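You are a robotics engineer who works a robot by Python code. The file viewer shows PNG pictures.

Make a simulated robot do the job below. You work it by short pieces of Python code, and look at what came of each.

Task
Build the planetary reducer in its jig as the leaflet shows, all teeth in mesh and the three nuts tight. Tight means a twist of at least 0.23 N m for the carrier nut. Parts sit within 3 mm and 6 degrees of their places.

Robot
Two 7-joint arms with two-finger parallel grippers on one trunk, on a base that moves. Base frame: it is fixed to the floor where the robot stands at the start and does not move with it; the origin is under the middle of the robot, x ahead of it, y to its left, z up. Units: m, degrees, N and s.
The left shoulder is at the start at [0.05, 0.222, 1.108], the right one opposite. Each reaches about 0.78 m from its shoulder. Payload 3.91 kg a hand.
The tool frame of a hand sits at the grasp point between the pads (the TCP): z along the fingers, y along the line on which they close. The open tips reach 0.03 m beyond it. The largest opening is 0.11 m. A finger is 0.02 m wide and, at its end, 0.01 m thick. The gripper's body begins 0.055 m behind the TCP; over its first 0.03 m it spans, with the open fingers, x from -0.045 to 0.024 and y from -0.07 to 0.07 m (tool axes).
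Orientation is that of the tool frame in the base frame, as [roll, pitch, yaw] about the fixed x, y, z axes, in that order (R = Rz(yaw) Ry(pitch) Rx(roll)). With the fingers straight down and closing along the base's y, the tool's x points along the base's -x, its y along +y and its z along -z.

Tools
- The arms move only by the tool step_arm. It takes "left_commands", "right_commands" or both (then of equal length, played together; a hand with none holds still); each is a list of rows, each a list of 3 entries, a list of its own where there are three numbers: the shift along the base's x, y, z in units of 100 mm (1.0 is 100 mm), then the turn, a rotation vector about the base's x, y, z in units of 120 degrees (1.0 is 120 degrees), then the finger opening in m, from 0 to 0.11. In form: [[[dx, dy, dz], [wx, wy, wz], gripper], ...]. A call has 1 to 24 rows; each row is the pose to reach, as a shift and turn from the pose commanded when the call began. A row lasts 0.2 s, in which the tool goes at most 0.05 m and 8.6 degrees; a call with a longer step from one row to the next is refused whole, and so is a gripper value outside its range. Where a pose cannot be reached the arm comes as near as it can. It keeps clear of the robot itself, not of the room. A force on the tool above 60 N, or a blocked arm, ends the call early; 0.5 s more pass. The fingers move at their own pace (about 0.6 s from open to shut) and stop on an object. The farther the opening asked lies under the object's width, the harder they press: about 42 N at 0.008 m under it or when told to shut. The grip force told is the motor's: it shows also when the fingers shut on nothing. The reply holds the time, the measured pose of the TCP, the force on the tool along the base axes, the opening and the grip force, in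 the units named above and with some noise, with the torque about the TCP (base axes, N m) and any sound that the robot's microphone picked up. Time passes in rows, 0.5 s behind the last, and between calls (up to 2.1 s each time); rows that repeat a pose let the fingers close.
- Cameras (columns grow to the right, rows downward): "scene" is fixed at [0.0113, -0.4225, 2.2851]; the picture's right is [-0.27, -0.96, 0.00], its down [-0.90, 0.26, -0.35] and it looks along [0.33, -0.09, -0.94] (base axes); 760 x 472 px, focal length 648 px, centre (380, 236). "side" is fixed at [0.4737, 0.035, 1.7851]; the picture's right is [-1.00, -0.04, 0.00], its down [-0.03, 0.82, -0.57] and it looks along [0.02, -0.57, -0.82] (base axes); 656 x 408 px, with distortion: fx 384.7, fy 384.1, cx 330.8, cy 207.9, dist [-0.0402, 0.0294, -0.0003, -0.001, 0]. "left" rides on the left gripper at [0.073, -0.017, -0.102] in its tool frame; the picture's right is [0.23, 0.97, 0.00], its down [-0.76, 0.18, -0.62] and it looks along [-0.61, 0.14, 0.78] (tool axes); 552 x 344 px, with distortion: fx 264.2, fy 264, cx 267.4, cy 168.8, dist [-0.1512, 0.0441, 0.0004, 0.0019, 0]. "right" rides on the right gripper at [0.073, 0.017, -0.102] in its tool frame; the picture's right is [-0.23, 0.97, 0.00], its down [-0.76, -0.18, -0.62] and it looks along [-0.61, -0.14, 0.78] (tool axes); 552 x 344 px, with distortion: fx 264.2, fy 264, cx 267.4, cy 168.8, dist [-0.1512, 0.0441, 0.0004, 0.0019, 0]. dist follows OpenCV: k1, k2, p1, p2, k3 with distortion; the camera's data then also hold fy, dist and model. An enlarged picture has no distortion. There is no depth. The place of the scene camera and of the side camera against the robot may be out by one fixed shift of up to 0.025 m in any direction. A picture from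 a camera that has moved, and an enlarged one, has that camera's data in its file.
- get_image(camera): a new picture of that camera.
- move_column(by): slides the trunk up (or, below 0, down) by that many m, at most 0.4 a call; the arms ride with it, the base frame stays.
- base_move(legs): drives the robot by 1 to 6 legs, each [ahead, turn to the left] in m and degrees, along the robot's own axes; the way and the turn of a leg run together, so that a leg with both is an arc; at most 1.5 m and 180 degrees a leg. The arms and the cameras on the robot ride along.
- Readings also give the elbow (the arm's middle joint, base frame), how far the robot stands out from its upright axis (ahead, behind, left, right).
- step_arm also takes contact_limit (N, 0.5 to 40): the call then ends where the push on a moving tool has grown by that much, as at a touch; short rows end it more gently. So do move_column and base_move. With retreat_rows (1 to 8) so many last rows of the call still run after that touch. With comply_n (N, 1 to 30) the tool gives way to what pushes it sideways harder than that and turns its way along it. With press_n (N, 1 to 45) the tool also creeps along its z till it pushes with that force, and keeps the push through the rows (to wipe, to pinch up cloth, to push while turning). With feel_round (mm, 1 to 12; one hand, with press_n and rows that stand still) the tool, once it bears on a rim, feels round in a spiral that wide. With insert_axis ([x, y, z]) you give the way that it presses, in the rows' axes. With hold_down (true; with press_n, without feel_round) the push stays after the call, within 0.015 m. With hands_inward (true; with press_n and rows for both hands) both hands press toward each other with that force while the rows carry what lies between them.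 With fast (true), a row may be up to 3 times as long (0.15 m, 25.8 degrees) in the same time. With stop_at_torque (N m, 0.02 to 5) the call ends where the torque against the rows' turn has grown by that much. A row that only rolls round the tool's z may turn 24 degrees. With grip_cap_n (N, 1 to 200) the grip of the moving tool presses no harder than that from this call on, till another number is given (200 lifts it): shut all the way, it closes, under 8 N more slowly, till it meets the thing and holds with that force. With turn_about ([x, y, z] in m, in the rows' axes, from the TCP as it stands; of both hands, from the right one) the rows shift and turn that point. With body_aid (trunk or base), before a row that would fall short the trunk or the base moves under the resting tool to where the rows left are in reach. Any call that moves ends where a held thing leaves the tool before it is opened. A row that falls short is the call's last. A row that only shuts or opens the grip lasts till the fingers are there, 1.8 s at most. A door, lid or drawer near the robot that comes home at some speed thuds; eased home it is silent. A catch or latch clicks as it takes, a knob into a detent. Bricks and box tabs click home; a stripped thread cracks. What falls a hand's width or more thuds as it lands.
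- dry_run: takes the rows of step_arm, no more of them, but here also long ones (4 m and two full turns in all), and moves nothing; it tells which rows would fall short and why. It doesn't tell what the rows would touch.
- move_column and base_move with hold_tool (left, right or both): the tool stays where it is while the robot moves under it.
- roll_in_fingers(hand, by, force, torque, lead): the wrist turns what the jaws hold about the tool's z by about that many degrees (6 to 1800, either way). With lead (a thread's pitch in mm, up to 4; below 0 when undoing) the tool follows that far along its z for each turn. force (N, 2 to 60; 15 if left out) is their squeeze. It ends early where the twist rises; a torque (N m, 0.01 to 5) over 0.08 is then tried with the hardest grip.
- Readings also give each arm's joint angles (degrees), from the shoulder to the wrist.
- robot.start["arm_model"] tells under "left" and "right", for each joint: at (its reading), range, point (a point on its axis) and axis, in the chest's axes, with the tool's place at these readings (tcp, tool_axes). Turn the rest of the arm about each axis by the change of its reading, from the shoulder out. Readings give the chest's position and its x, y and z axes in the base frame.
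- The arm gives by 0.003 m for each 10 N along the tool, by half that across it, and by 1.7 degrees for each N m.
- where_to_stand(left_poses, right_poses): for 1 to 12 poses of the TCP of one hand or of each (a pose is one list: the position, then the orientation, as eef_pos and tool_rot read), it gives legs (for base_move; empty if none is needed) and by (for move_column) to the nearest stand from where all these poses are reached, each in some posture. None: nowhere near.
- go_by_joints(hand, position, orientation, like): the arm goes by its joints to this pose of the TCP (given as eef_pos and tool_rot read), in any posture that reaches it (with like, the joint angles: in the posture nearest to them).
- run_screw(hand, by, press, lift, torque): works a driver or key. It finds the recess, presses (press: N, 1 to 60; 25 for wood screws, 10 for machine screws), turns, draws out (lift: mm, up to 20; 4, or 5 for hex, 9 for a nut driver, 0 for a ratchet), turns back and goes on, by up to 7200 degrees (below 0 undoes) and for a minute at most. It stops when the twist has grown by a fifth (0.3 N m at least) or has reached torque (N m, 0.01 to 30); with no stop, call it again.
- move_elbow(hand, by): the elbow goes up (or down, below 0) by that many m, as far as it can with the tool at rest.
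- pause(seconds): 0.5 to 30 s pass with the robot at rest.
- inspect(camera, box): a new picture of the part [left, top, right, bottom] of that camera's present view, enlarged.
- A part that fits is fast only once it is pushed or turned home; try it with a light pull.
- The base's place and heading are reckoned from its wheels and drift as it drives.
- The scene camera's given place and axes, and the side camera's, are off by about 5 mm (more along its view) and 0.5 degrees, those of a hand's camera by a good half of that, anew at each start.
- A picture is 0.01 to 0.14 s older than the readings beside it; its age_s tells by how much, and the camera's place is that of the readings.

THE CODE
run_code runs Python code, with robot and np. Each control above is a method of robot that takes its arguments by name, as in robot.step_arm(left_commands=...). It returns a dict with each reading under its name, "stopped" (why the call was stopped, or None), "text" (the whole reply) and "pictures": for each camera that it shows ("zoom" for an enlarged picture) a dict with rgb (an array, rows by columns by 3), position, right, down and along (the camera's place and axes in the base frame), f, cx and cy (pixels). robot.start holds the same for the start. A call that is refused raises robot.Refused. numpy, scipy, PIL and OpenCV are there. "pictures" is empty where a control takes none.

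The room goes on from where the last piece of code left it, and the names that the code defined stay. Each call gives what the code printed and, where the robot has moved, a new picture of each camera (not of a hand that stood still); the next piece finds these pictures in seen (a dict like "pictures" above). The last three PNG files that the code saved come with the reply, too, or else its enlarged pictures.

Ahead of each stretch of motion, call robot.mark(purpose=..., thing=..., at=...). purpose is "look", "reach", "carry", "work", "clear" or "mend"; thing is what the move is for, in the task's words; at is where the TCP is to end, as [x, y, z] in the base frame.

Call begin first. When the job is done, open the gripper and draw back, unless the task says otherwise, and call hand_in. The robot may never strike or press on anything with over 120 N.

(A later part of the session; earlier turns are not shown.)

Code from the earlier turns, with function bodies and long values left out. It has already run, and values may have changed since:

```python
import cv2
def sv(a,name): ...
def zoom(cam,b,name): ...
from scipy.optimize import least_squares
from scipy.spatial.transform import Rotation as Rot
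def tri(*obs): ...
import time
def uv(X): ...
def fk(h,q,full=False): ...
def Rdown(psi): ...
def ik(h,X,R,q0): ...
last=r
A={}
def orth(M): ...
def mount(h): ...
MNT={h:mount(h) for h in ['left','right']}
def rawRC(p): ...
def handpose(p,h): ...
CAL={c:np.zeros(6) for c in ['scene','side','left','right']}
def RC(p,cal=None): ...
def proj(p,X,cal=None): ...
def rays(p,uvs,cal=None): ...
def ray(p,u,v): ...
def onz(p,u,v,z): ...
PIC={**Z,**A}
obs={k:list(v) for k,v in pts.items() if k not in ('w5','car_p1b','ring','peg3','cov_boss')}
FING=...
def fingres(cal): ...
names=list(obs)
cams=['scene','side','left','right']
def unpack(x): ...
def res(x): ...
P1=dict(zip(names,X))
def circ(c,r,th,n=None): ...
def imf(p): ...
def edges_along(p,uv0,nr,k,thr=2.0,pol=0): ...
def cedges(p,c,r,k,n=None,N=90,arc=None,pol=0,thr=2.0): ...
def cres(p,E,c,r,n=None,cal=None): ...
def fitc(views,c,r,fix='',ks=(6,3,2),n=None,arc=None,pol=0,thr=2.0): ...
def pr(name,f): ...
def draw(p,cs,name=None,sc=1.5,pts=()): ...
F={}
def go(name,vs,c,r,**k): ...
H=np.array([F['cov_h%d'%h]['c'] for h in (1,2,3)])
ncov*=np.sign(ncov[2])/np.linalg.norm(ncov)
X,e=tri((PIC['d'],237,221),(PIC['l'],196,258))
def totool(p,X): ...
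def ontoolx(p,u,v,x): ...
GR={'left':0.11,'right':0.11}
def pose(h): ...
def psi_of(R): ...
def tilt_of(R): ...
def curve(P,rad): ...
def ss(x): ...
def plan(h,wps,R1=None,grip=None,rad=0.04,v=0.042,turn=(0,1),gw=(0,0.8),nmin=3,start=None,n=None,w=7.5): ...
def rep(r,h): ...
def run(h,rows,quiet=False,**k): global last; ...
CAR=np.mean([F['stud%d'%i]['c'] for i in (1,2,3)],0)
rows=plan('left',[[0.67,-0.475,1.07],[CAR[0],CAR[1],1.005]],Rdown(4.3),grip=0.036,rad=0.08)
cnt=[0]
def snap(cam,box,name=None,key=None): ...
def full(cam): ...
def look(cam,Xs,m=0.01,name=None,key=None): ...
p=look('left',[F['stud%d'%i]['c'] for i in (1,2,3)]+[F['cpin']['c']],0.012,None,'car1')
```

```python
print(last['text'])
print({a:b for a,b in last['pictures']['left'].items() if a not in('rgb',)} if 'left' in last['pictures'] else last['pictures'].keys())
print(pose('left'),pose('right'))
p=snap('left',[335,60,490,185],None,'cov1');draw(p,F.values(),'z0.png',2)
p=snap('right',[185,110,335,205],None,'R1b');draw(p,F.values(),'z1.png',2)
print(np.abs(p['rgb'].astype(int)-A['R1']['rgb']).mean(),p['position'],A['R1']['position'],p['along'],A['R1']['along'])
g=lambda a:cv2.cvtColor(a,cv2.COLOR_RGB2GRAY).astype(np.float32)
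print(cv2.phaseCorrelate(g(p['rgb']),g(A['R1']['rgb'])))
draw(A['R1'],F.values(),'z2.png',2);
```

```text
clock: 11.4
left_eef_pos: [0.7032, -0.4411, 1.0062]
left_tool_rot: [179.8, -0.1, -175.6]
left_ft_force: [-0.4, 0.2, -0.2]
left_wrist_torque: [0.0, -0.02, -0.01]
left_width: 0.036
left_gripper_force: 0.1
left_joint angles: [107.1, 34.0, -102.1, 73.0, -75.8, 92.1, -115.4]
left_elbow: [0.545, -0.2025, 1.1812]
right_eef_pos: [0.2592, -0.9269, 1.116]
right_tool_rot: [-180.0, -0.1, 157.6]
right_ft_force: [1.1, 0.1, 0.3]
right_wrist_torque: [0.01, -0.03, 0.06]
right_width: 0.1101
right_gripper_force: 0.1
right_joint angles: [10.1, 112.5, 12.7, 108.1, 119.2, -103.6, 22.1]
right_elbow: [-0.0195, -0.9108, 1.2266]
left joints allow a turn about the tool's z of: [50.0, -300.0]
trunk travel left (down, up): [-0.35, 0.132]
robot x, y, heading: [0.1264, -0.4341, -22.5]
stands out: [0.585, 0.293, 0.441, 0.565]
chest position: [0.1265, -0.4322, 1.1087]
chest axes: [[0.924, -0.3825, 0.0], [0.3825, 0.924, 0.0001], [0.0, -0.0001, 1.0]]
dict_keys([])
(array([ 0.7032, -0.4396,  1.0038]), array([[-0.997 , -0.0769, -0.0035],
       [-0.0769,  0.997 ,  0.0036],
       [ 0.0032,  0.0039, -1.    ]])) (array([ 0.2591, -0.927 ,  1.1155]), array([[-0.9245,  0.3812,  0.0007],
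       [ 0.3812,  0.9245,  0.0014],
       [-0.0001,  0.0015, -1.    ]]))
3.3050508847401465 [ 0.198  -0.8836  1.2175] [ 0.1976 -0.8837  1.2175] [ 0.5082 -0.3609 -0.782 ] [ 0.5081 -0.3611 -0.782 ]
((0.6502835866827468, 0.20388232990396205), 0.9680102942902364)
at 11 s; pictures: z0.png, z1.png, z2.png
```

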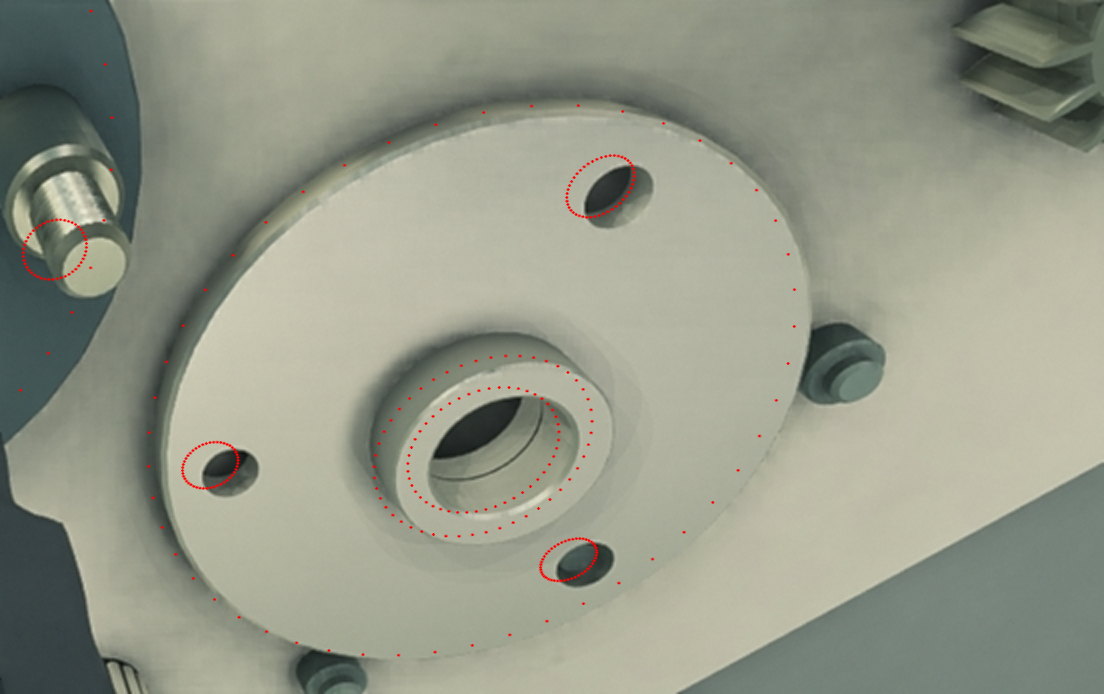

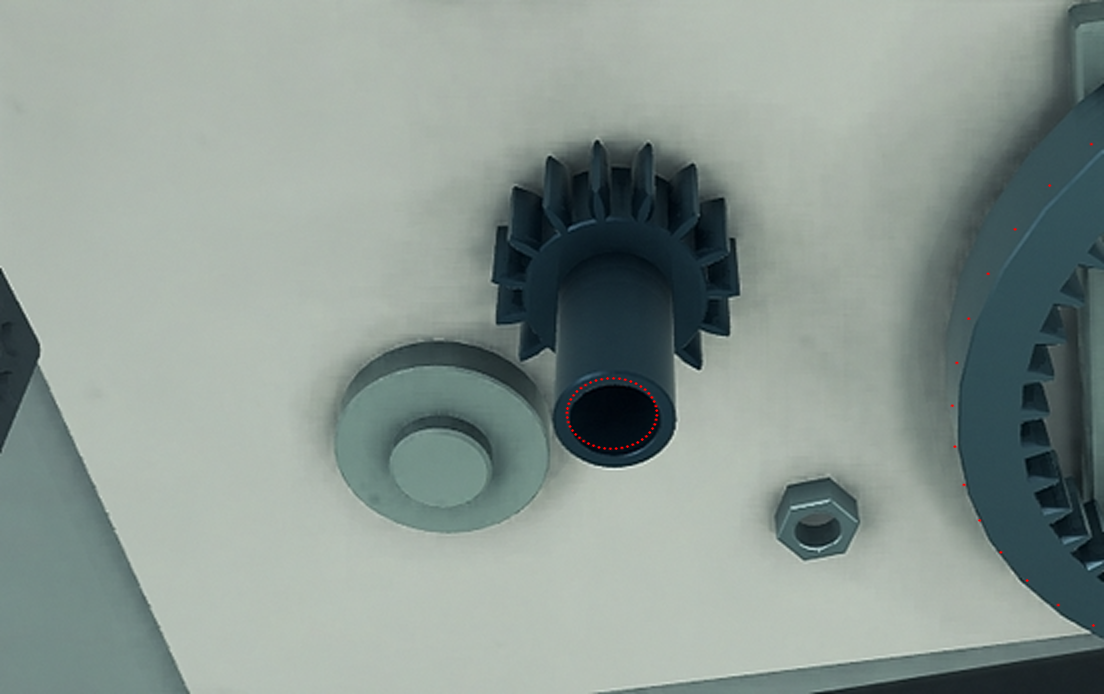

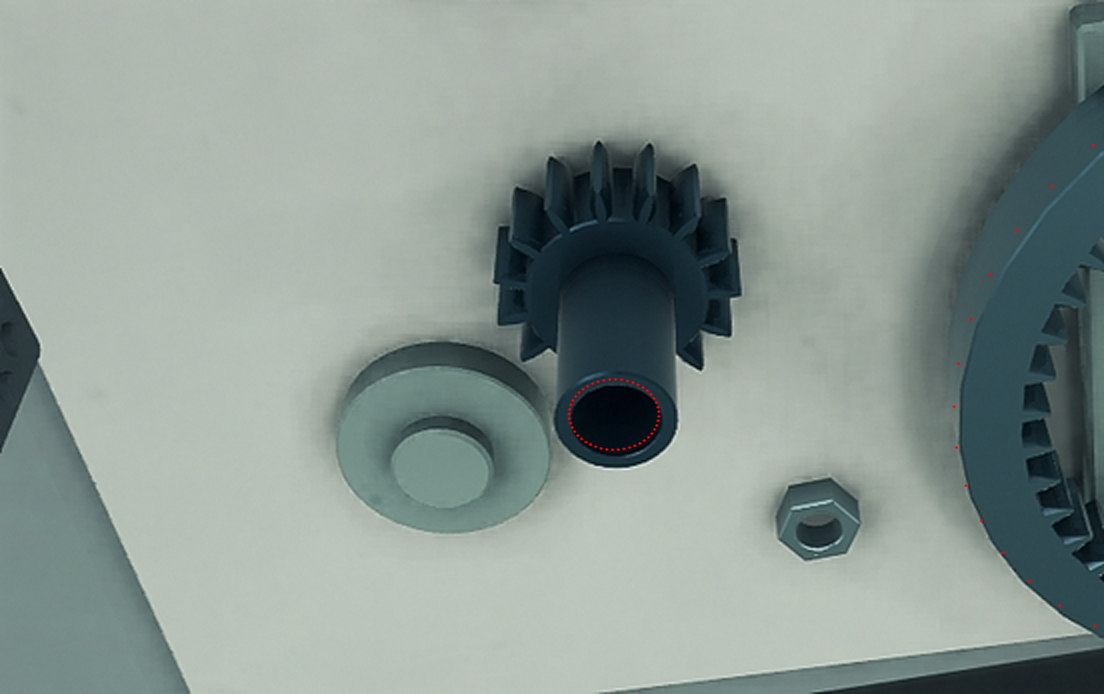

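```python
print(fk('left',last['left_joint angles'])[0]@np.array(last['chest axes'])+last['chest position'])
for n,o in dict(car_p2=('car1',142.5,75),car_p3=('car1',458,145),car_p1=('car1',255.5,319),car_c=('car1',287,147.5),cov_h2=('cov1',115.5,236.5),cov_h3=('cov1',309.5,98),cov_h1=('cov1',293,282),peg2=('cov1',428.5,189)).items(): obs[n].append(o)
obs['car_p3'].append(('cov1',47,133))
FING=[f+(0.055,) for f in FING]+[('car1',213,158.5,0.01,-1,0.018),('car1',368.5,192,0.01,1,0.018),('car1',344.5,261,-0.01,1,0.018)]
def fingres(cal):
    out=[]
    for k,u,v,x,s,w in FING:
        p=PIC[k];T,R=handpose(p,p['cam']);out+=list(proj(p,T+R@np.array([x*0.97,s*w,0.03]),cal)[0]-[u,v])
    return np.array(out)
print(fingres(CAL))
x0=np.r_[np.concatenate([CAL[c] for c in cams]),np.concatenate([P1[n] for n in names])]
s=least_squares(res,x0,loss='soft_l1',x_scale=0.001)
cal,X=unpack(s.x);print(np.sqrt(np.mean(s.fun**2)),fingres(cal))
for c in cams: print(c,cal[c][:3]*1000,np.degrees(cal[c][3:]))
for n,Xi in zip(names,X): print(n,Xi,[(k,(proj(PIC[k],Xi,cal)[0]-[u,v]).round(1).tolist()) for k,u,v in obs[n]])
```

```text
[ 0.7031 -0.4415  1.0051]
[ 0.3025  0.6685 -0.1104  2.6569 -0.4834 -1.2105  0.0147  0.5344 -0.053   0.2451  1.2729 -0.3609  0.128   0.7119 -0.8042  0.186   2.1964  0.2485
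 -3.1265 -1.413  -1.2227 -4.0189]
0.7077943746270079 [ 0.6951 -0.9633 -1.2429  2.1374 -0.2475  0.4623 -0.4538  2.1558 -0.4567 -2.3275  0.5077 -2.4251  1.3896  1.5151  0.0067  1.3686  3.1638  0.1872
 -2.2415 -0.9636 -0.8985 -3.4467]
scene [19.4301  2.0812  7.938 ] [-0.4961 -0.1616  0.4363]
side [1.7871 1.2123 6.4474] [-0.3611  0.667  -0.3992]
left [ 1.1774  1.5747 -5.661 ] [0.269  0.7587 0.0294]
right [-1.9504 -0.0746  0.8116] [-0.1221 -0.1613 -0.2057]
car_c [ 0.7052 -0.4379  0.9302] [('a', [-0.2, -0.7]), ('g', [-1.0, -0.0]), ('L2', [-0.2, 0.4]), ('Lf2', [0.7, -0.4]), ('car1', [-0.4, -1.5])]
car_p1 [ 0.7498 -0.4342  0.9584] [('a', [-0.7, -0.0]), ('g', [0.9, 0.5]), ('car1', [-0.9, 0.3])]
car_p2 [ 0.6867 -0.4791  0.958 ] [('a', [-0.2, -0.6]), ('g', [-1.8, -0.2]), ('car1', [0.2, -1.1])]
car_p3 [ 0.6797 -0.401   0.9596] [('a', [0.5, -1.0]), ('g', [0.2, 1.2]), ('L2', [2.3, 0.6]), ('car1', [-0.3, -0.1]), ('cov1', [-0.1, -0.3])]
cov_h1 [ 0.7283 -0.2502  0.8993] [('a', [0.9, 0.3]), ('j', [-0.1, 0.2]), ('L2', [-0.3, -1.4]), ('cov1', [0.3, 2.1])]
cov_h2 [ 0.7331 -0.3282  0.893 ] [('a', [0.4, 0.5]), ('j', [-0.2, -0.1]), ('L2', [0.5, -0.8]), ('cov1', [-0.2, 0.6])]
cov_h3 [ 0.6632 -0.2932  0.8938] [('a', [0.4, 0.4]), ('j', [-0.0, -0.1]), ('L2', [-1.1, -1.0]), ('cov1', [0.5, 1.9])]
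peg1 [ 0.7786 -0.2725  0.8925] [('a', [-0.2, 0.0]), ('j', [-0.3, -0.4]), ('L2', [0.1, -1.3])]
peg2 [ 0.6785 -0.2259  0.8942] [('a', [0.6, 0.9]), ('j', [0.3, 0.1]), ('L2', [0.2, 0.0]), ('cov1', [-0.2, 1.6])]
jig_c [ 0.4838 -0.6114  0.9112] [('c', [0.1, 0.3]), ('i', [1.3, 0.3]), ('L1', [0.0, 5.0])]
post1 [ 0.5544 -0.6446  0.9255] [('c', [0.9, 0.3]), ('i', [-0.0, 0.2]), ('L1', [0.8, 0.5])]
post2 [ 0.4908 -0.6885  0.9262] [('c', [0.4, 0.2]), ('i', [-0.4, -0.2]), ('L1', [0.5, -0.1])]
post3 [ 0.4211 -0.6559  0.9268] [('c', [0.1, -0.4]), ('i', [0.1, 0.2]), ('L1', [0.0, -0.2])]
post4 [ 0.4148 -0.5788  0.9277] [('c', [0.1, -0.3]), ('i', [0.3, 0.2])]
post5 [ 0.4783 -0.535   0.9275] [('c', [0.7, -0.3]), ('i', [-0.2, 0.3]), ('L1', [0.4, -0.2])]
post6 [ 0.5482 -0.5675  0.9261] [('c', [0.9, -0.0]), ('i', [-0.2, 0.2]), ('L1', [0.7, -0.0])]
jcorner [ 0.6152 -0.5632  0.8873] [('c', [-0.0, 0.0]), ('i', [-0.0, -0.0])]
jcorner2 [ 0.5308 -0.743   0.8862] [('c', [-0.1, 0.7]), ('i', [-0.7, -0.4])]
jcorner3 [ 0.352  -0.659   0.8885] [('c', [-0.2, 1.8]), ('i', [-1.8, -0.9])]
jcorner4 [ 0.4366 -0.4787  0.8862] [('c', [-0.1, 0.6]), ('i', [-0.5, -0.4])]
w1 [ 0.5107 -0.4072  0.8979] [('b', [-0.3, -0.3]), ('h', [0.3, -0.0]), ('L3', [-0.2, -0.1])]
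w2 [ 0.5382 -0.3488  0.8984] [('b', [-0.0, -0.5]), ('h', [0.4, 0.2]), ('L3', [-0.1, 0.0])]
w3 [ 0.5655 -0.2905  0.8992] [('b', [-0.9, -0.5]), ('h', [0.5, -0.1]), ('L3', [-0.4, -0.1])]
w7 [ 0.5367 -0.2062  0.8993] [('b', [-0.1, 0.4]), ('k', [-0.3, -0.2])]
nut1 [ 0.6148 -0.3849  0.8888] [('b', [-0.7, -0.2]), ('h', [-0.0, -0.4]), ('L2', [-0.3, -0.7])]
gearL [ 0.6072 -0.2335  0.9055] [('b', [-1.2, 0.8]), ('k', [0.4, -0.3]), ('L3', [-0.5, 2.3])]
brgL1 [ 0.5776 -0.1612  0.9044] [('b', [0.1, -0.4]), ('k', [0.2, 0.2])]
brgL2 [ 0.8023 -0.3206  0.9017] [('a', [-0.2, -0.1]), ('j', [-0.1, -0.2]), ('L2', [-0.0, -0.6])]
sun [ 0.3739 -1.0108  0.9427] [('d', [0.0, 0.5]), ('l', [-0.2, 0.1]), ('R1', [0.0, 0.3])]
nut3 [ 0.4594 -1.014   0.8904] [('d', [0.6, -0.8]), ('l', [0.5, 0.4]), ('R1', [0.4, -0.3])]
gearR1 [ 0.2813 -0.7856  0.9057] [('e', [0.1, -0.5]), ('f', [1.1, 0.7])]
gearR2 [ 0.201  -0.9602  0.9064] [('e', [-0.6, -0.1]), ('f', [1.0, 0.2]), ('R2', [-0.4, 0.3])]
brgR [ 0.2575 -0.8742  0.9038] [('e', [-1.0, -0.1]), ('f', [0.1, -0.8]), ('R2', [-0.5, -0.0])]
trayRc [ 0.6027 -0.8328  0.8803] [('d', [0.0, -0.0]), ('f', [0.0, 0.0])]
at 11 s; pictures: none, as the robot has not moved
```

```python
CAL.update(cal);P1=dict(zip(names,X))
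p=PIC['car1']
pc=look('left',P1['car_c'],0.012,None,'car1c')
pd=snap('left',[180,0,350,120],None,'car1d')
go('cpin',['a','g','car1','car1c'],P1['car_c'],0.0066,ks=(4,2,2))
for i in (1,2,3): go('stud%d'%i,['a','g','car1'],P1['car_p%d'%i],0.0038,ks=(3,2,2))
go('disc',['a','g','car1d','car1'],F['cpin']['c']-[0,0,0.0166],0.06,ks=(6,3,2))
c=F['cpin']['c']
draw(pc,[F['cpin'],(c-[0,0,0.0013],0.0079),(c-[0,0,0.0165],0.0079)],'z0.png',2)
L=[F[k] for k in('cpin','disc','stud1','stud2','stud3')]
for i in (1,2,3):
    s_=F['stud%d'%i]['c'];L+=[(s_-[0,0,0.0013],0.0047),(s_-[0,0,0.0195],0.0079),(s_-[0,0,0.045],0.0079)]
draw(p,L,'z1.png',2);draw(pd,L,'z2.png',2)
print(totool(p,c))
```

```text
cpin [ 0.7052 -0.4378  0.9314] d=13.01 rms 0.32 351 357
stud1 [ 0.7504 -0.4341  0.9591] d=7.55 rms 0.38 197 224
stud2 [ 0.6866 -0.4792  0.9585] d=7.79 rms 0.48 220 257
stud3 [ 0.6798 -0.4009  0.9599] d=7.62 rms 0.33 266 270
disc [ 0.7045 -0.4375  0.9134] d=121.41 rms 0.50 238 279
[-0.0024  0.0014  0.0724]
at 11 s; pictures: z0.png, z1.png, z2.png
```

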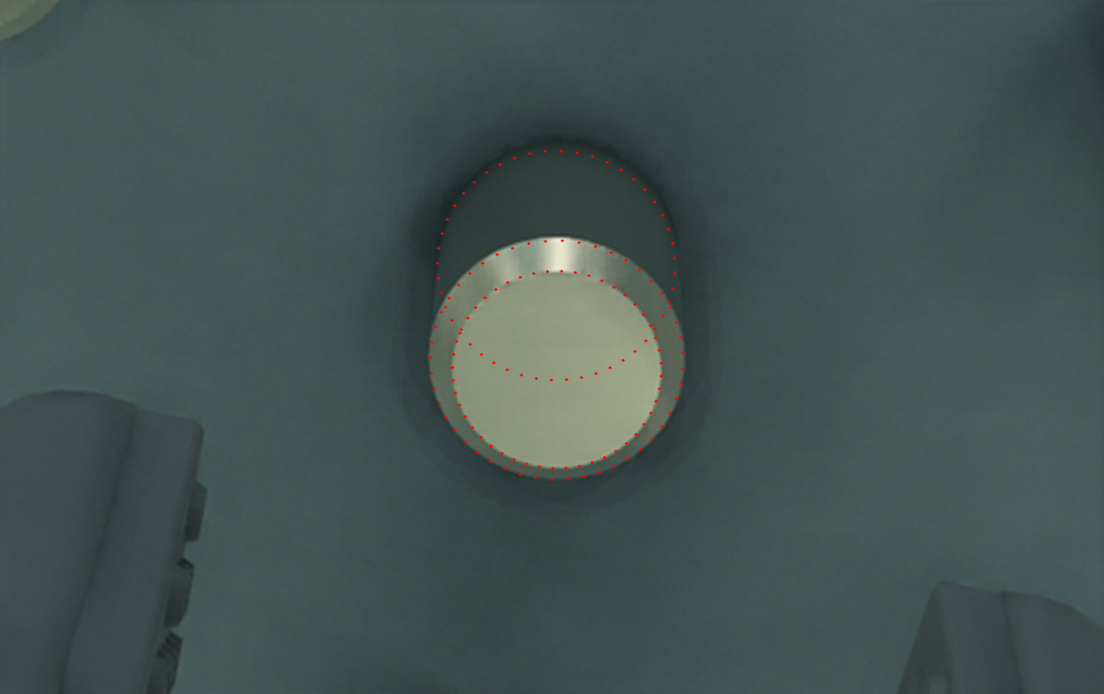

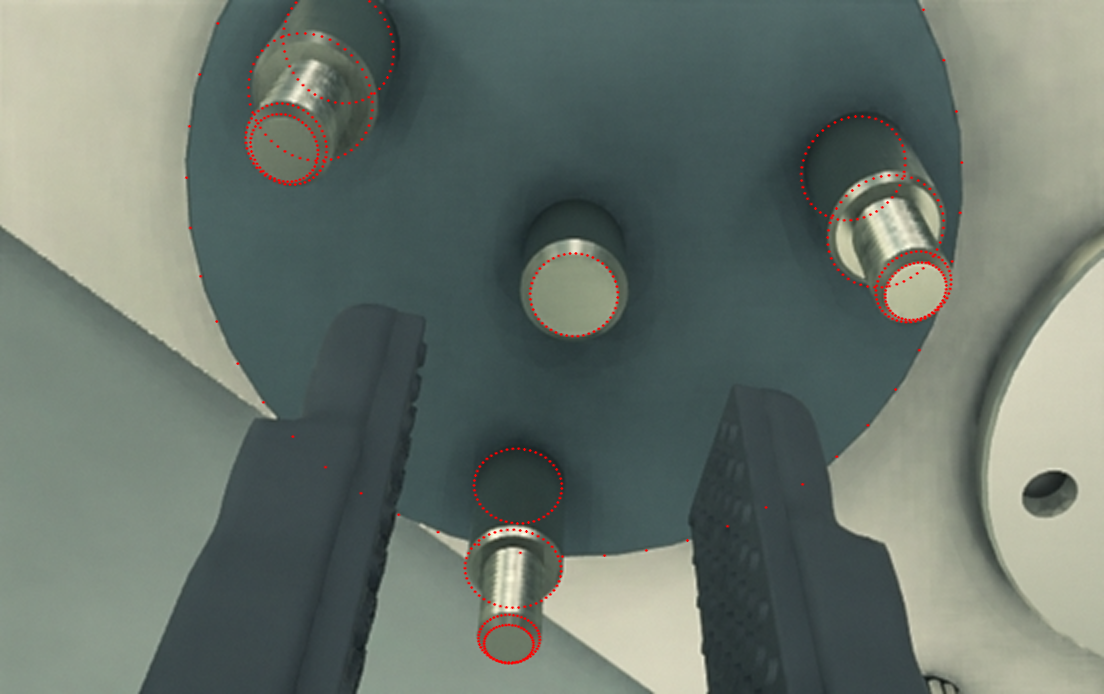

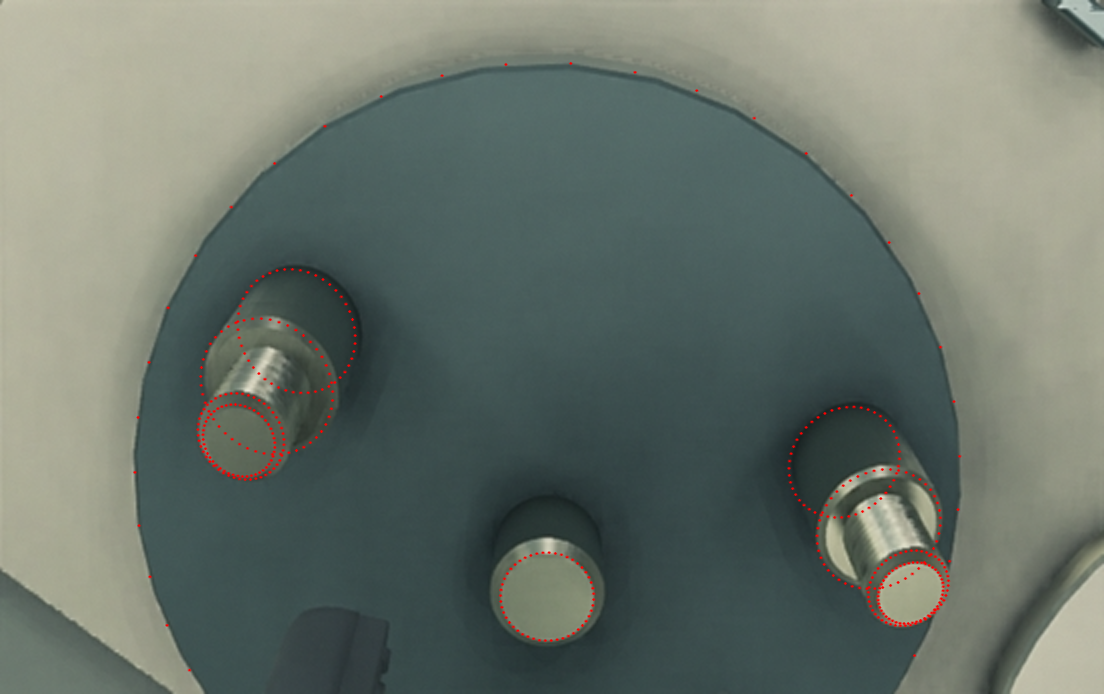

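```python
c=F['cpin']['c']
r=run('left',plan('left',[[c[0],c[1],0.947]],Rdown(4.4),grip=0.026,n=6))
print(r['left_eef_pos'],r['left_tool_rot'])
p=look('left',c,0.02,None,'car2');draw(p,[F['cpin'],(c-[0,0,0.0015],0.0079),(c-[0,0,0.0168],0.0079)],'z0.png',2)
f=fitc([p],c,0.0065,fix='zr');pr('x',f);print(totool(p,f['c']))
f=fitc([p],c,0.0065,fix='r');pr('x',f);print(totool(p,f['c']))
p2=snap('left',[130,20,420,200],None,'car2w');draw(p2,L,'z1.png',2);
```

```text
left t 12.8 stop: None TCP [ 0.7046 -0.4418  0.9478] psi 4.38 tilt [ 0.47 -0.09] F [0.3, 0.2, 0.8] M [0.03, 0.02, 0.0] w 0.026 g 0.2 q [ 102.   35. -105.   76.  -78.   85. -114.]
   > left joints allow a turn about the tool's z of: [50.0, -290.0]
[0.7038, -0.4394, 0.947] [-179.8, 0.4, -175.6]
x [ 0.7056 -0.4378  0.9314] d=13.00 rms 0.55 12 27
[-0.0012  0.0039  0.0164]
x [ 0.7011 -0.4396  0.9383] d=13.00 rms 0.45 12 26
[0.0033 0.0024 0.0094]
at 13 s; pictures: scene, left, side, z0.png, z1.png
```

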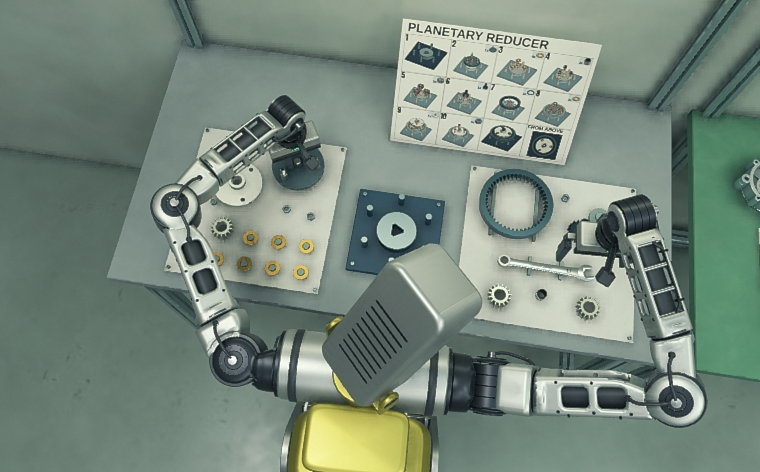

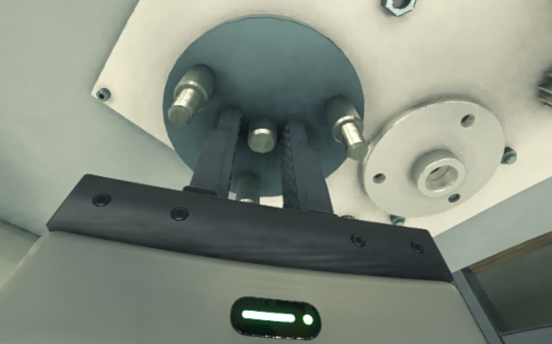

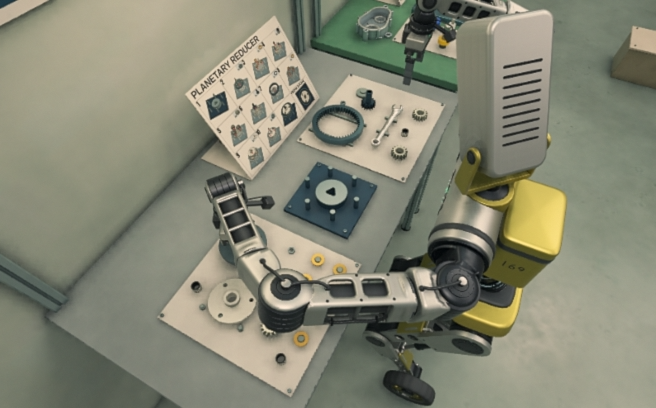

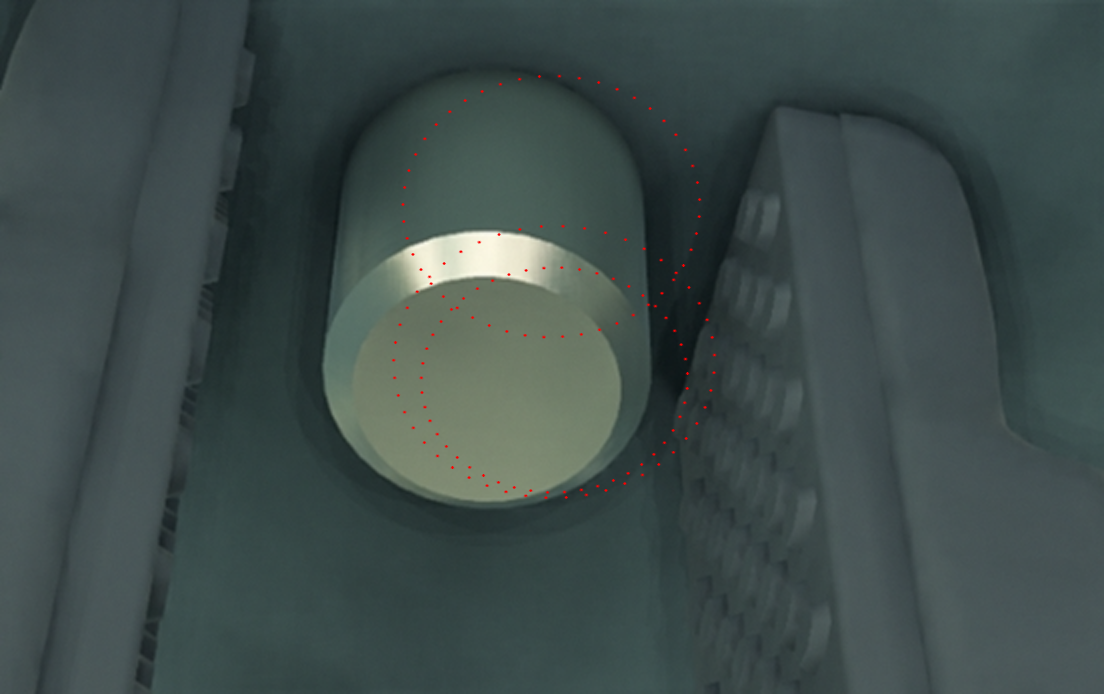

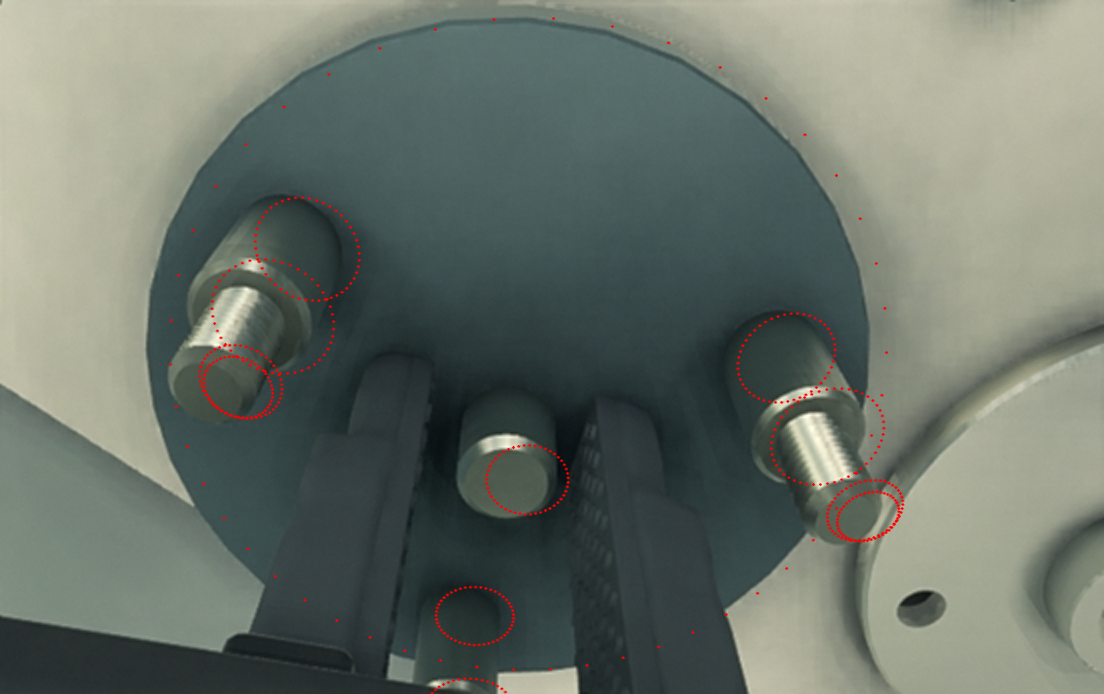

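```python
HEAD=-22.5
ST={}
def newst(h,T,R):
    k=len(ST);ST[k]=dict(h=h,T=np.array(T,float),R=np.array(R),d=np.zeros(6));return k
def addrow(T,R,row): return T+np.array(row[0])/10,Rot.from_rotvec(np.radians(np.array(row[1])*120)).as_matrix()@R
T0=np.array([0.4672,-0.6485,1.1656]);R0=Rdown(HEAD);s0=newst('left',T0,R0)
T1,R1=addrow(T0,R0,rows[-1]);s1=newst('left',T1,R1)
Tm,Rm=handpose(PIC['car1'],'left');T2=T1+np.array([c[0],c[1],0.947])-Tm;R2=Rdown(4.4)@Rm.T@R1;s2=newst('left',T2,R2)
sr=newst('right',[0.2588,-0.9276,1.1156],Rdown(HEAD))
CMD={'left':(T2,R2),'right':(ST[sr]['T'].copy(),ST[sr]['R'].copy())};CUR={'left':s2,'right':sr}
print(T2,tilt_of(R2),psi_of(R2))
for k in ['L1','L2','L3','Lf1','Lf2','hubL']: PIC[k]['st']=s0
for k in ['car1','cov1','car1c','car1d']: PIC[k]['st']=s1
for k in ['car2','car2w']: PIC[k]['st']=s2
for k in ['R1','R2','Rf1','Rf2','R1b']: PIC[k]['st']=sr
def stpose(k):
    s=ST[k];return s['T']+s['d'][:3],Rot.from_rotvec(s['d'][3:]).as_matrix()@s['R']
def RC(p,cal=None):
    d=CAL[p['cam']]
    if 'st' in p:
        T,Rt=stpose(p['st']);t,M=MNT[p['cam']];R=Rt@M;C=T+Rt@t
    else: R,C=rawRC(p)
    return R@Rot.from_rotvec(d[3:]).as_matrix(),C+R@d[:3]
rawhand=lambda p,h:(lambda R,C,t,M:(C-R@M.T@t,R@M.T))(*rawRC(p),*MNT[h])
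def handpose(p,h=None): return stpose(p['st'])
def pose(h): return CMD[h][0].copy(),CMD[h][1].copy()
_snap=snap;_full=full
def snap(cam,box,name=None,key=None):
    p=_snap(cam,box,name,key)
    if cam in CUR: p['st']=CUR[cam]
    return p
def full(cam):
    p=_full(cam)
    if cam in CUR: p['st']=CUR[cam]
    return p
for n,o in dict(car_p2=('car2w',104,195),car_p3=('car2w',419,259),car_c=('car2w',253,243.5)).items(): obs[n].append(o)
obs['car_c'].append(('car2',243.5,194.5));obs['car_c'].append(('car1c',278.5,184.5));obs['jig_c'].append(('hubL',274,178))
FING+=[('car2',388,53,0.01,1,0.013),('car2',337,208,-0.01,1,0.013),('car2w',298,199,0.01,1,0.013),('car2w',216.5,179,0.01,-1,0.013)]
RAD=dict(jig_c=0.0437,car_c=0.0065,**{'post%d'%i:0.00655 for i in range(1,7)},**{'car_p%d'%i:0.00375 for i in(1,2,3)},**{'cov_h%d'%i:0.0053 for i in(1,2,3)},**{w:0.0088 for w in['w1','w2','w3','w7']},**{g:0.01325 for g in['gearL','gearR1','gearR2']},sun=0.0082)
POL={**{k:1 for k in RAD if k[:3] in('cov','gea','sun') or k[0]=='w'},'jig_c':-1,**{'post%d'%i:-1 for i in range(1,7)}}
def refine(n,k,u,v):
    p=PIC[k];X=onz(p,u,v,P1[n][2])
    try: f=fitc([p],X,RAD[n],fix='z',ks=(5 if n=='jig_c' else 3,2,2),pol=POL.get(n,0),n=ncov if n[:3]=='cov' else None,thr=1.2)
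    except Exception as e: return (k,u,v)
    q=proj(p,f['c'])[0]
    if f['n']>40 and np.hypot(*(q-[u,v]))<7 and abs(f['r']/RAD[n]-1)<0.08: return (k,q[0],q[1])
    print('kept',n,k,f['n'],f['r'],q-[u,v]);return (k,u,v)
for n in RAD: obs[n]=[refine(n,*o) for o in obs[n]]
def cons(P):
    o=[]
    for g in (['post%d'%i for i in range(1,7)],['car_p1','car_p2','car_p3'],['w1','w2','w3','w7'],['gearL','gearR1','gearR2'],['brgL1','brgL2','brgR']):
        z=np.array([P[k][2] for k in g]);o+=list((z-z.mean())/(0.0001 if g[0][0] in 'pcw' else 0.0004))
    for g in (['car_p1','car_p2','car_p3'],['cov_h1','cov_h2','cov_h3']):
        for i in range(3): o.append((np.linalg.norm(P[g[i]]-P[g[i-1]])-0.045*3**.5)/0.0001)
    o+=list((np.mean([P['car_p%d'%i] for i in(1,2,3)],0)-P['car_c'])[:2]/0.0001)
    o+=list((np.mean([P['post%d'%i] for i in range(1,7)],0)-P['jig_c'])[:2]/0.0001)
    return o
def BA(verbose=True):
    names=list(obs);sts=sorted({PIC[o[0]]['st'] for n in names for o in obs[n] if 'st' in PIC[o[0]]})
    by={}
    for i,n in enumerate(names):
        for k,u,v in obs[n]: by.setdefault(k,[]).append((i,u,v,1/0.35 if n in RAD else 1/1.0))
    by={k:np.array(v) for k,v in by.items()}
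    def put(x):
        for i,c in enumerate(cams): CAL[c]=x[6*i:6*i+6]
        for i,k in enumerate(sts): ST[k]['d']=x[24+6*i:30+6*i]
        return x[24+6*len(sts):].reshape(-1,3)
    def f(x):
        X=put(x);o=[]
        for k,a in by.items(): o+=list(((proj(PIC[k],X[a[:,0].astype(int)])-a[:,1:3])*a[:,3:]).ravel())
        o+=list(fingres(None)/2)+cons(dict(zip(names,X)))
        for c in cams:
            s=(0.03,0.03) if c in('scene','side') else (0.003,0.005);o+=list(CAL[c][:3]/s[0])+list(CAL[c][3:]/s[1])
        for k in sts: o+=list(ST[k]['d'][:3]/ST[k].get('sig',0.0005))+list(ST[k]['d'][3:]/0.003)
        return np.array(o)
    x0=np.concatenate([CAL[c] for c in cams]+[ST[k]['d'] for k in sts]+[P1[n] for n in names])
    s=least_squares(f,x0,loss='soft_l1',f_scale=2,x_scale=0.001,max_nfev=40);X=put(s.x.copy());P1.update(zip(names,X))
    print('rms',np.sqrt(np.mean(s.fun**2)));print('fing',fingres(None).round(1))
    for c in cams: print(c,(CAL[c][:3]*1000).round(2),np.degrees(CAL[c][3:]).round(2))
    for k in sts: print('st',k,(ST[k]['d'][:3]*1000).round(2),np.degrees(ST[k]['d'][3:]).round(2))
    if verbose:
        for n in names: print(n,P1[n],[(k,(proj(PIC[k],P1[n])[0]-[u,v]).round(1).tolist()) for k,u,v in obs[n] if np.abs(proj(PIC[k],P1[n])[0]-[u,v]).max()>0.7])
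t=time.time();BA();print(time.time()-t)
print(totool(PIC['car2'],P1['car_c']))
```

```text
[ 0.7053 -0.4407  0.9484] [ 0.2131 -0.124 ] 4.315098201101707
kept jig_c L1 90 0.04444639119061099 [-0.5556  7.3943]
kept jig_c hubL 55 0.044703620363666395 [-0.7386 13.7178]
kept car_c L2 90 0.008108898760477191 [-0.367   1.3368]
kept car_c Lf2 72 0.007987669256301391 [0.1551 0.8536]
rms 2.4848215878246687
fing [ 0.5 -0.1 -0.4  2.1  1.2  1.   0.6  2.  -0.8 -0.1  0.5 -0.5  0.7  0.4 -0.5 -0.   3.   0.5 -2.1 -0.7 -0.7 -3.6 -1.8 -1.7 -0.2 -1.2 -0.9 -1.6  3.1
  1.8]
scene [ 9.82 16.43 12.92] [0.17 0.25 0.51]
side [ 9.74  7.94 11.58] [0.12 0.13 0.1 ]
left [ 2.21 -0.12 -5.82] [-0.34  0.39 -0.08]
right [-2.52 -0.32  0.78] [-0.2   0.02  0.04]
st 0 [-0.31  0.13  0.36] [-0.25 -0.08 -0.03]
st 1 [0.37 0.39 0.07] [ 0.16  0.16 -0.01]
st 2 [-0.12 -0.53 -0.39] [ 0.06 -0.05  0.07]
st 3 [ 0.07 -0.03 -0.04] [-0.05 -0.08  0.06]
car_c [ 0.7061 -0.4405  0.9332] [('L2', [-0.6, 1.1]), ('Lf2', [-0.1, 1.1])]
car_p1 [ 0.751  -0.437   0.9613] []
car_p2 [ 0.6868 -0.4813  0.9613] []
car_p3 [ 0.6806 -0.4036  0.9613] [('L2', [3.7, 1.8])]
cov_h1 [ 0.73   -0.2539  0.9006] [('L2', [-0.1, -0.8])]
cov_h2 [ 0.7346 -0.3316  0.8953] [('L2', [-0.3, -1.1])]
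cov_h3 [ 0.665  -0.2966  0.8949] []
peg1 [ 0.7801 -0.2763  0.8947] [('L2', [-0.0, -0.7])]
peg2 [ 0.6805 -0.2296  0.8953] [('a', [0.4, 1.0]), ('L2', [1.1, 1.0])]
jig_c [ 0.4856 -0.6126  0.913 ] [('c', [0.1, 0.9]), ('L1', [-0.4, 5.6]), ('hubL', [-0.2, 13.1])]
post1 [ 0.5552 -0.6457  0.9284] [('L1', [0.2, -1.2])]
post2 [ 0.4922 -0.6894  0.9284] [('L1', [0.4, -0.9])]
post3 [ 0.4226 -0.6566  0.9284] []
post4 [ 0.4164 -0.5798  0.9284] []
post5 [ 0.4799 -0.5361  0.9284] []
post6 [ 0.5494 -0.569   0.9284] [('L1', [-0.0, -0.9])]
jcorner [ 0.6168 -0.5654  0.8898] []
jcorner2 [ 0.5324 -0.7444  0.8888] []
jcorner3 [ 0.3545 -0.66    0.8889] [('c', [-0.3, 1.4]), ('i', [-1.4, -1.0])]
jcorner4 [ 0.4392 -0.4806  0.8863] []
w1 [ 0.5128 -0.4095  0.8971] []
w2 [ 0.5403 -0.3516  0.8971] []
w3 [ 0.5677 -0.2938  0.8972] []
w7 [ 0.5392 -0.2095  0.8972] []
nut1 [ 0.6167 -0.3878  0.8902] []
gearL [ 0.6098 -0.2373  0.9036] []
brgL1 [ 0.58   -0.1649  0.9041] []
brgL2 [ 0.8035 -0.3242  0.9042] []
sun [ 0.3742 -1.011   0.9444] []
nut3 [ 0.4607 -1.0151  0.892 ] [('l', [0.9, 2.3]), ('R1', [0.1, 1.7])]
gearR1 [ 0.2831 -0.786   0.9039] []
gearR2 [ 0.2027 -0.9614  0.9041] []
brgR [ 0.2589 -0.8745  0.904 ] [('e', [-0.3, 1.0]), ('f', [1.3, -0.9]), ('R2', [0.4, 0.9])]
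trayRc [ 0.6039 -0.8343  0.8842] []
11.262855529785156
[-0.0009  0.0007  0.0148]
at 13 s; pictures: none, as the robot has not moved
```

```python
obs['jig_c']=[refine('jig_c',k,*proj(PIC[k],P1['jig_c'])[0]) for k in ['c','i','L1','hubL']]
obs['car_c']=[o for o in obs['car_c'] if o[0] not in('L2','Lf2')];obs['car_p3']=[o for o in obs['car_p3'] if o[0]!='L2']
BA(False)
JC=P1['jig_c'].copy();print(JC,P1['car_c'],P1['car_p1'],P1['post1'])
for k,cs in dict(hubL=[(309.5,141),(326,161),(295.5,249),(271,254.5),(215,190.5),(222.5,164)],c=[(358,185),(371,181),(411,212),(410,226),(361,243),(349,234)],i=[(304.5,157),(305,170),(345,186),(356.5,180),(354.5,146),(343,140)]).items():
    Q=np.array([onz(PIC[k],*q,JC[2]) for q in cs]);m=Q.mean(0);d=Q-m;a=np.degrees(np.arctan2(d[:,1],d[:,0]))
    print(k,m,np.linalg.norm(d,axis=1)*1000,a, np.degrees(np.angle(np.exp(3j*np.radians(a)).sum()))/3)
def phase(Ps,n,c=None):
    Ps=np.array(Ps);d=Ps-(Ps.mean(0) if c is None else c);return np.degrees(np.angle(np.exp(1j*n*np.arctan2(d[:,1],d[:,0])).sum()))/n
print('posts',phase([P1['post%d'%i] for i in range(1,7)],6),'carrier',phase([P1['car_p%d'%i] for i in(1,2,3)],3),[np.linalg.norm((P1['post%d'%i]-JC)[:2]) for i in range(1,7)])
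print(totool(PIC['car2'],P1['car_c']),stpose(s2)[0],tilt_of(stpose(s2)[1]))
```

```text
rms 0.485164274214344
fing [ 0.3 -0.1 -0.4  2.1  1.5  0.8  1.2  2.2 -0.6  0.1  0.8 -0.4  0.5  0.3 -0.4  0.1  2.7  0.4 -2.3 -0.8 -0.7 -3.5 -2.4 -2.  -0.4 -1.1 -1.1 -1.7  2.9
  1.7]
scene [ 4.15 18.56 11.76] [0.24 0.47 0.53]
side [10.97  8.56 10.98] [0.14 0.08 0.17]
left [ 2.78  0.35 -5.7 ] [-0.17  0.2  -0.09]
right [-2.12 -0.21  0.78] [-0.15 -0.12  0.01]
st 0 [ 0.22  0.02 -0.25] [-0.03  0.02 -0.02]
st 1 [0.23 0.7  0.36] [ 0.02  0.09 -0.02]
st 2 [-0.32 -0.59 -0.06] [ 0.03 -0.14  0.01]
st 3 [-0.13 -0.08 -0.03] [-0.08 -0.03  0.01]
[ 0.4856 -0.6125  0.9135] [ 0.706  -0.4404  0.9335] [ 0.7508 -0.4369  0.9615] [ 0.5549 -0.6456  0.9283]
hubL [ 0.4856 -0.6126  0.9135] [16.6313 16.7073 16.7985 16.5872 16.643  16.7634] [ 137.2513  112.3194   17.3027   -7.7548 -102.7493 -127.6642] 4.784176822821702
c [ 0.4857 -0.6129  0.9135] [16.9253 16.7408 16.313  16.963  16.7767 16.8233] [  14.6543   -7.7321 -103.8293 -128.4746  136.8064  111.9159] 3.883287898868302
i [ 0.4857 -0.6127  0.9135] [17.0095 16.8269 16.4639 16.4336 15.9408 16.4905] [ -11.9905   18.3852  111.7253  137.8126 -130.6532 -103.8609] 3.586530106617287
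posts -25.467108917766314 carrier 4.553169279350336 [np.float64(0.07675065106551228), np.float64(0.07697535146948316), np.float64(0.07702184826576892), np.float64(0.07695760045943699), np.float64(0.07696076384311458), np.float64(0.07701219434349241)]
[-0.001   0.0008  0.0149] [ 0.705  -0.4413  0.9484] [ 0.3538 -0.0908]
at 13 s; pictures: none, as the robot has not moved
```

```python
def est(h): return stpose(CUR[h])
def plan(h,wps,R1=None,grip=None,rad=0.04,v=0.042,turn=(0,1),gw=(0,0.8),nmin=3,start=None,n=None,w=7.5,_p=plan):
    return _p(h,wps,R1,grip,rad,v,turn,gw,nmin,start or pose(h),n,w)
def guess(r,h):
    Tc,Rc=rawhand(_full(h),h);Tk,Rk=fk(h,r[h+'_joint angles']);Ax=np.array(r['chest axes'])
    return np.mean([Tc,r[h+'_eef_pos'],Tk@Ax+r['chest position']],0),Rot.from_matrix([Rc,Rot.from_euler('xyz',r[h+'_tool_rot'],degrees=True).as_matrix(),Ax.T@Rk]).mean().as_matrix()
def rep(r,h):
    T,R=pose(h);Tg,Rg=guess(r,h)
    print(h,'t',r.get('clock'),'stop:',r['stopped'],'CMD',T,'psi %.2f'%psi_of(R),'read-CMD',((Tg-T)*1000).round(1),np.degrees(Rot.from_matrix(Rg@R.T).as_rotvec()).round(1),'F',r[h+'_ft_force'],'M',r[h+'_wrist_torque'],'w',r[h+'_width'],'g',r[h+'_gripper_force'],'q',np.round(r[h+'_joint angles']))
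    known=('clock','left_','right_','trunk','robot x','stands','chest','left joints','right joints')
    for l in r['text'].split('\n'):
        if l and not l.startswith(known): print('   >',l)
def resync(r,h,sig=0.001):
    CMD[h]=guess(r,h);CUR[h]=newst(h,*CMD[h]);ST[CUR[h]]['sig']=sig
def run(h,rows,quiet=False,**k):
    global last
    while rows:
        part,rows=rows[:24],rows[24:]
        r=robot.step_arm(**{h+'_commands':part},**k);GR[h]=part[-1][2];last=r
        if r['stopped'] or 'press_n' in k or 'comply_n' in k: resync(r,h);break
        CMD[h]=addrow(*CMD[h],part[-1]);CUR[h]=newst(h,*CMD[h])
        if rows:
            d0=np.array(part[-1][0]);R0=Rot.from_rotvec(np.radians(np.array(part[-1][1])*120))
            rows=[[list(map(float,np.array(a)-d0)),list(map(float,np.degrees((Rot.from_rotvec(np.radians(np.array(b)*120))*R0.inv()).as_rotvec())/120)),g] for a,b,g in rows]
    if not quiet: rep(r,h)
    return r
def mark(purpose,thing,at): robot.mark(purpose=purpose,thing=thing,at=[round(float(a),4) for a in at])
def hold(rows,g,n=1): return rows+[[rows[-1][0],rows[-1][1],float(g)] for _ in range(n)]
c=P1['car_c']
rw=plan('left',[[c[0],c[1]+0.0003,0.9482]],Rdown(4.5),grip=0.022,n=1)
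r=run('left',hold(rw,0.0))
p=snap('left',[130,20,420,200],None,'car3');draw(p,[(P1['car_p%d'%i],0.00375) for i in(1,2,3)]+[(c,0.0065)],'z0.png',2)
if 0.011<r['left_width']<0.018:
    mark('carry','carrier',[JC[0],JC[1],0.956])
    T=pose('left')[0]
    r=run('left',plan('left',[[T[0],T[1],1.02],[JC[0],JC[1],1.02],[JC[0],JC[1],0.987]],rad=[0.04,0.025],v=0.034))
    p=snap('left',[90,0,460,230],None,'car4');draw(p,[(P1['post%d'%i],0.00655) for i in range(1,7)]+[(P1[k]-c+[JC[0],JC[1],c[2]+0.987-0.9482],RAD[k]) for k in('car_c','car_p1','car_p2','car_p3')],'z1.png',2)
```

```text
left t 13.4 stop: None CMD [ 0.706  -0.4401  0.9482] psi 4.50 read-CMD [-0.6  0.  -0.6] [ 0.1  0.1 -0. ] F [-0.7, 0.2, 0.4] M [-0.01, -0.01, 0.06] w 0.0156 g 42.0 q [ 102.   35. -105.   75.  -78.   85. -115.]
left t 17.3 stop: None CMD [ 0.4856 -0.6125  0.987 ] psi 4.50 read-CMD [ 0.5 -0.9  0.4] [ 0.2  0.1 -0.1] F [0.1, 0.2, -13.9] M [0.0, -0.01, 0.04] w 0.0156 g 42.2 q [ 110.    9. -100.   91.  -70.   83.  -74.]
at 17 s; pictures: scene, left, side, z0.png, z1.png
```

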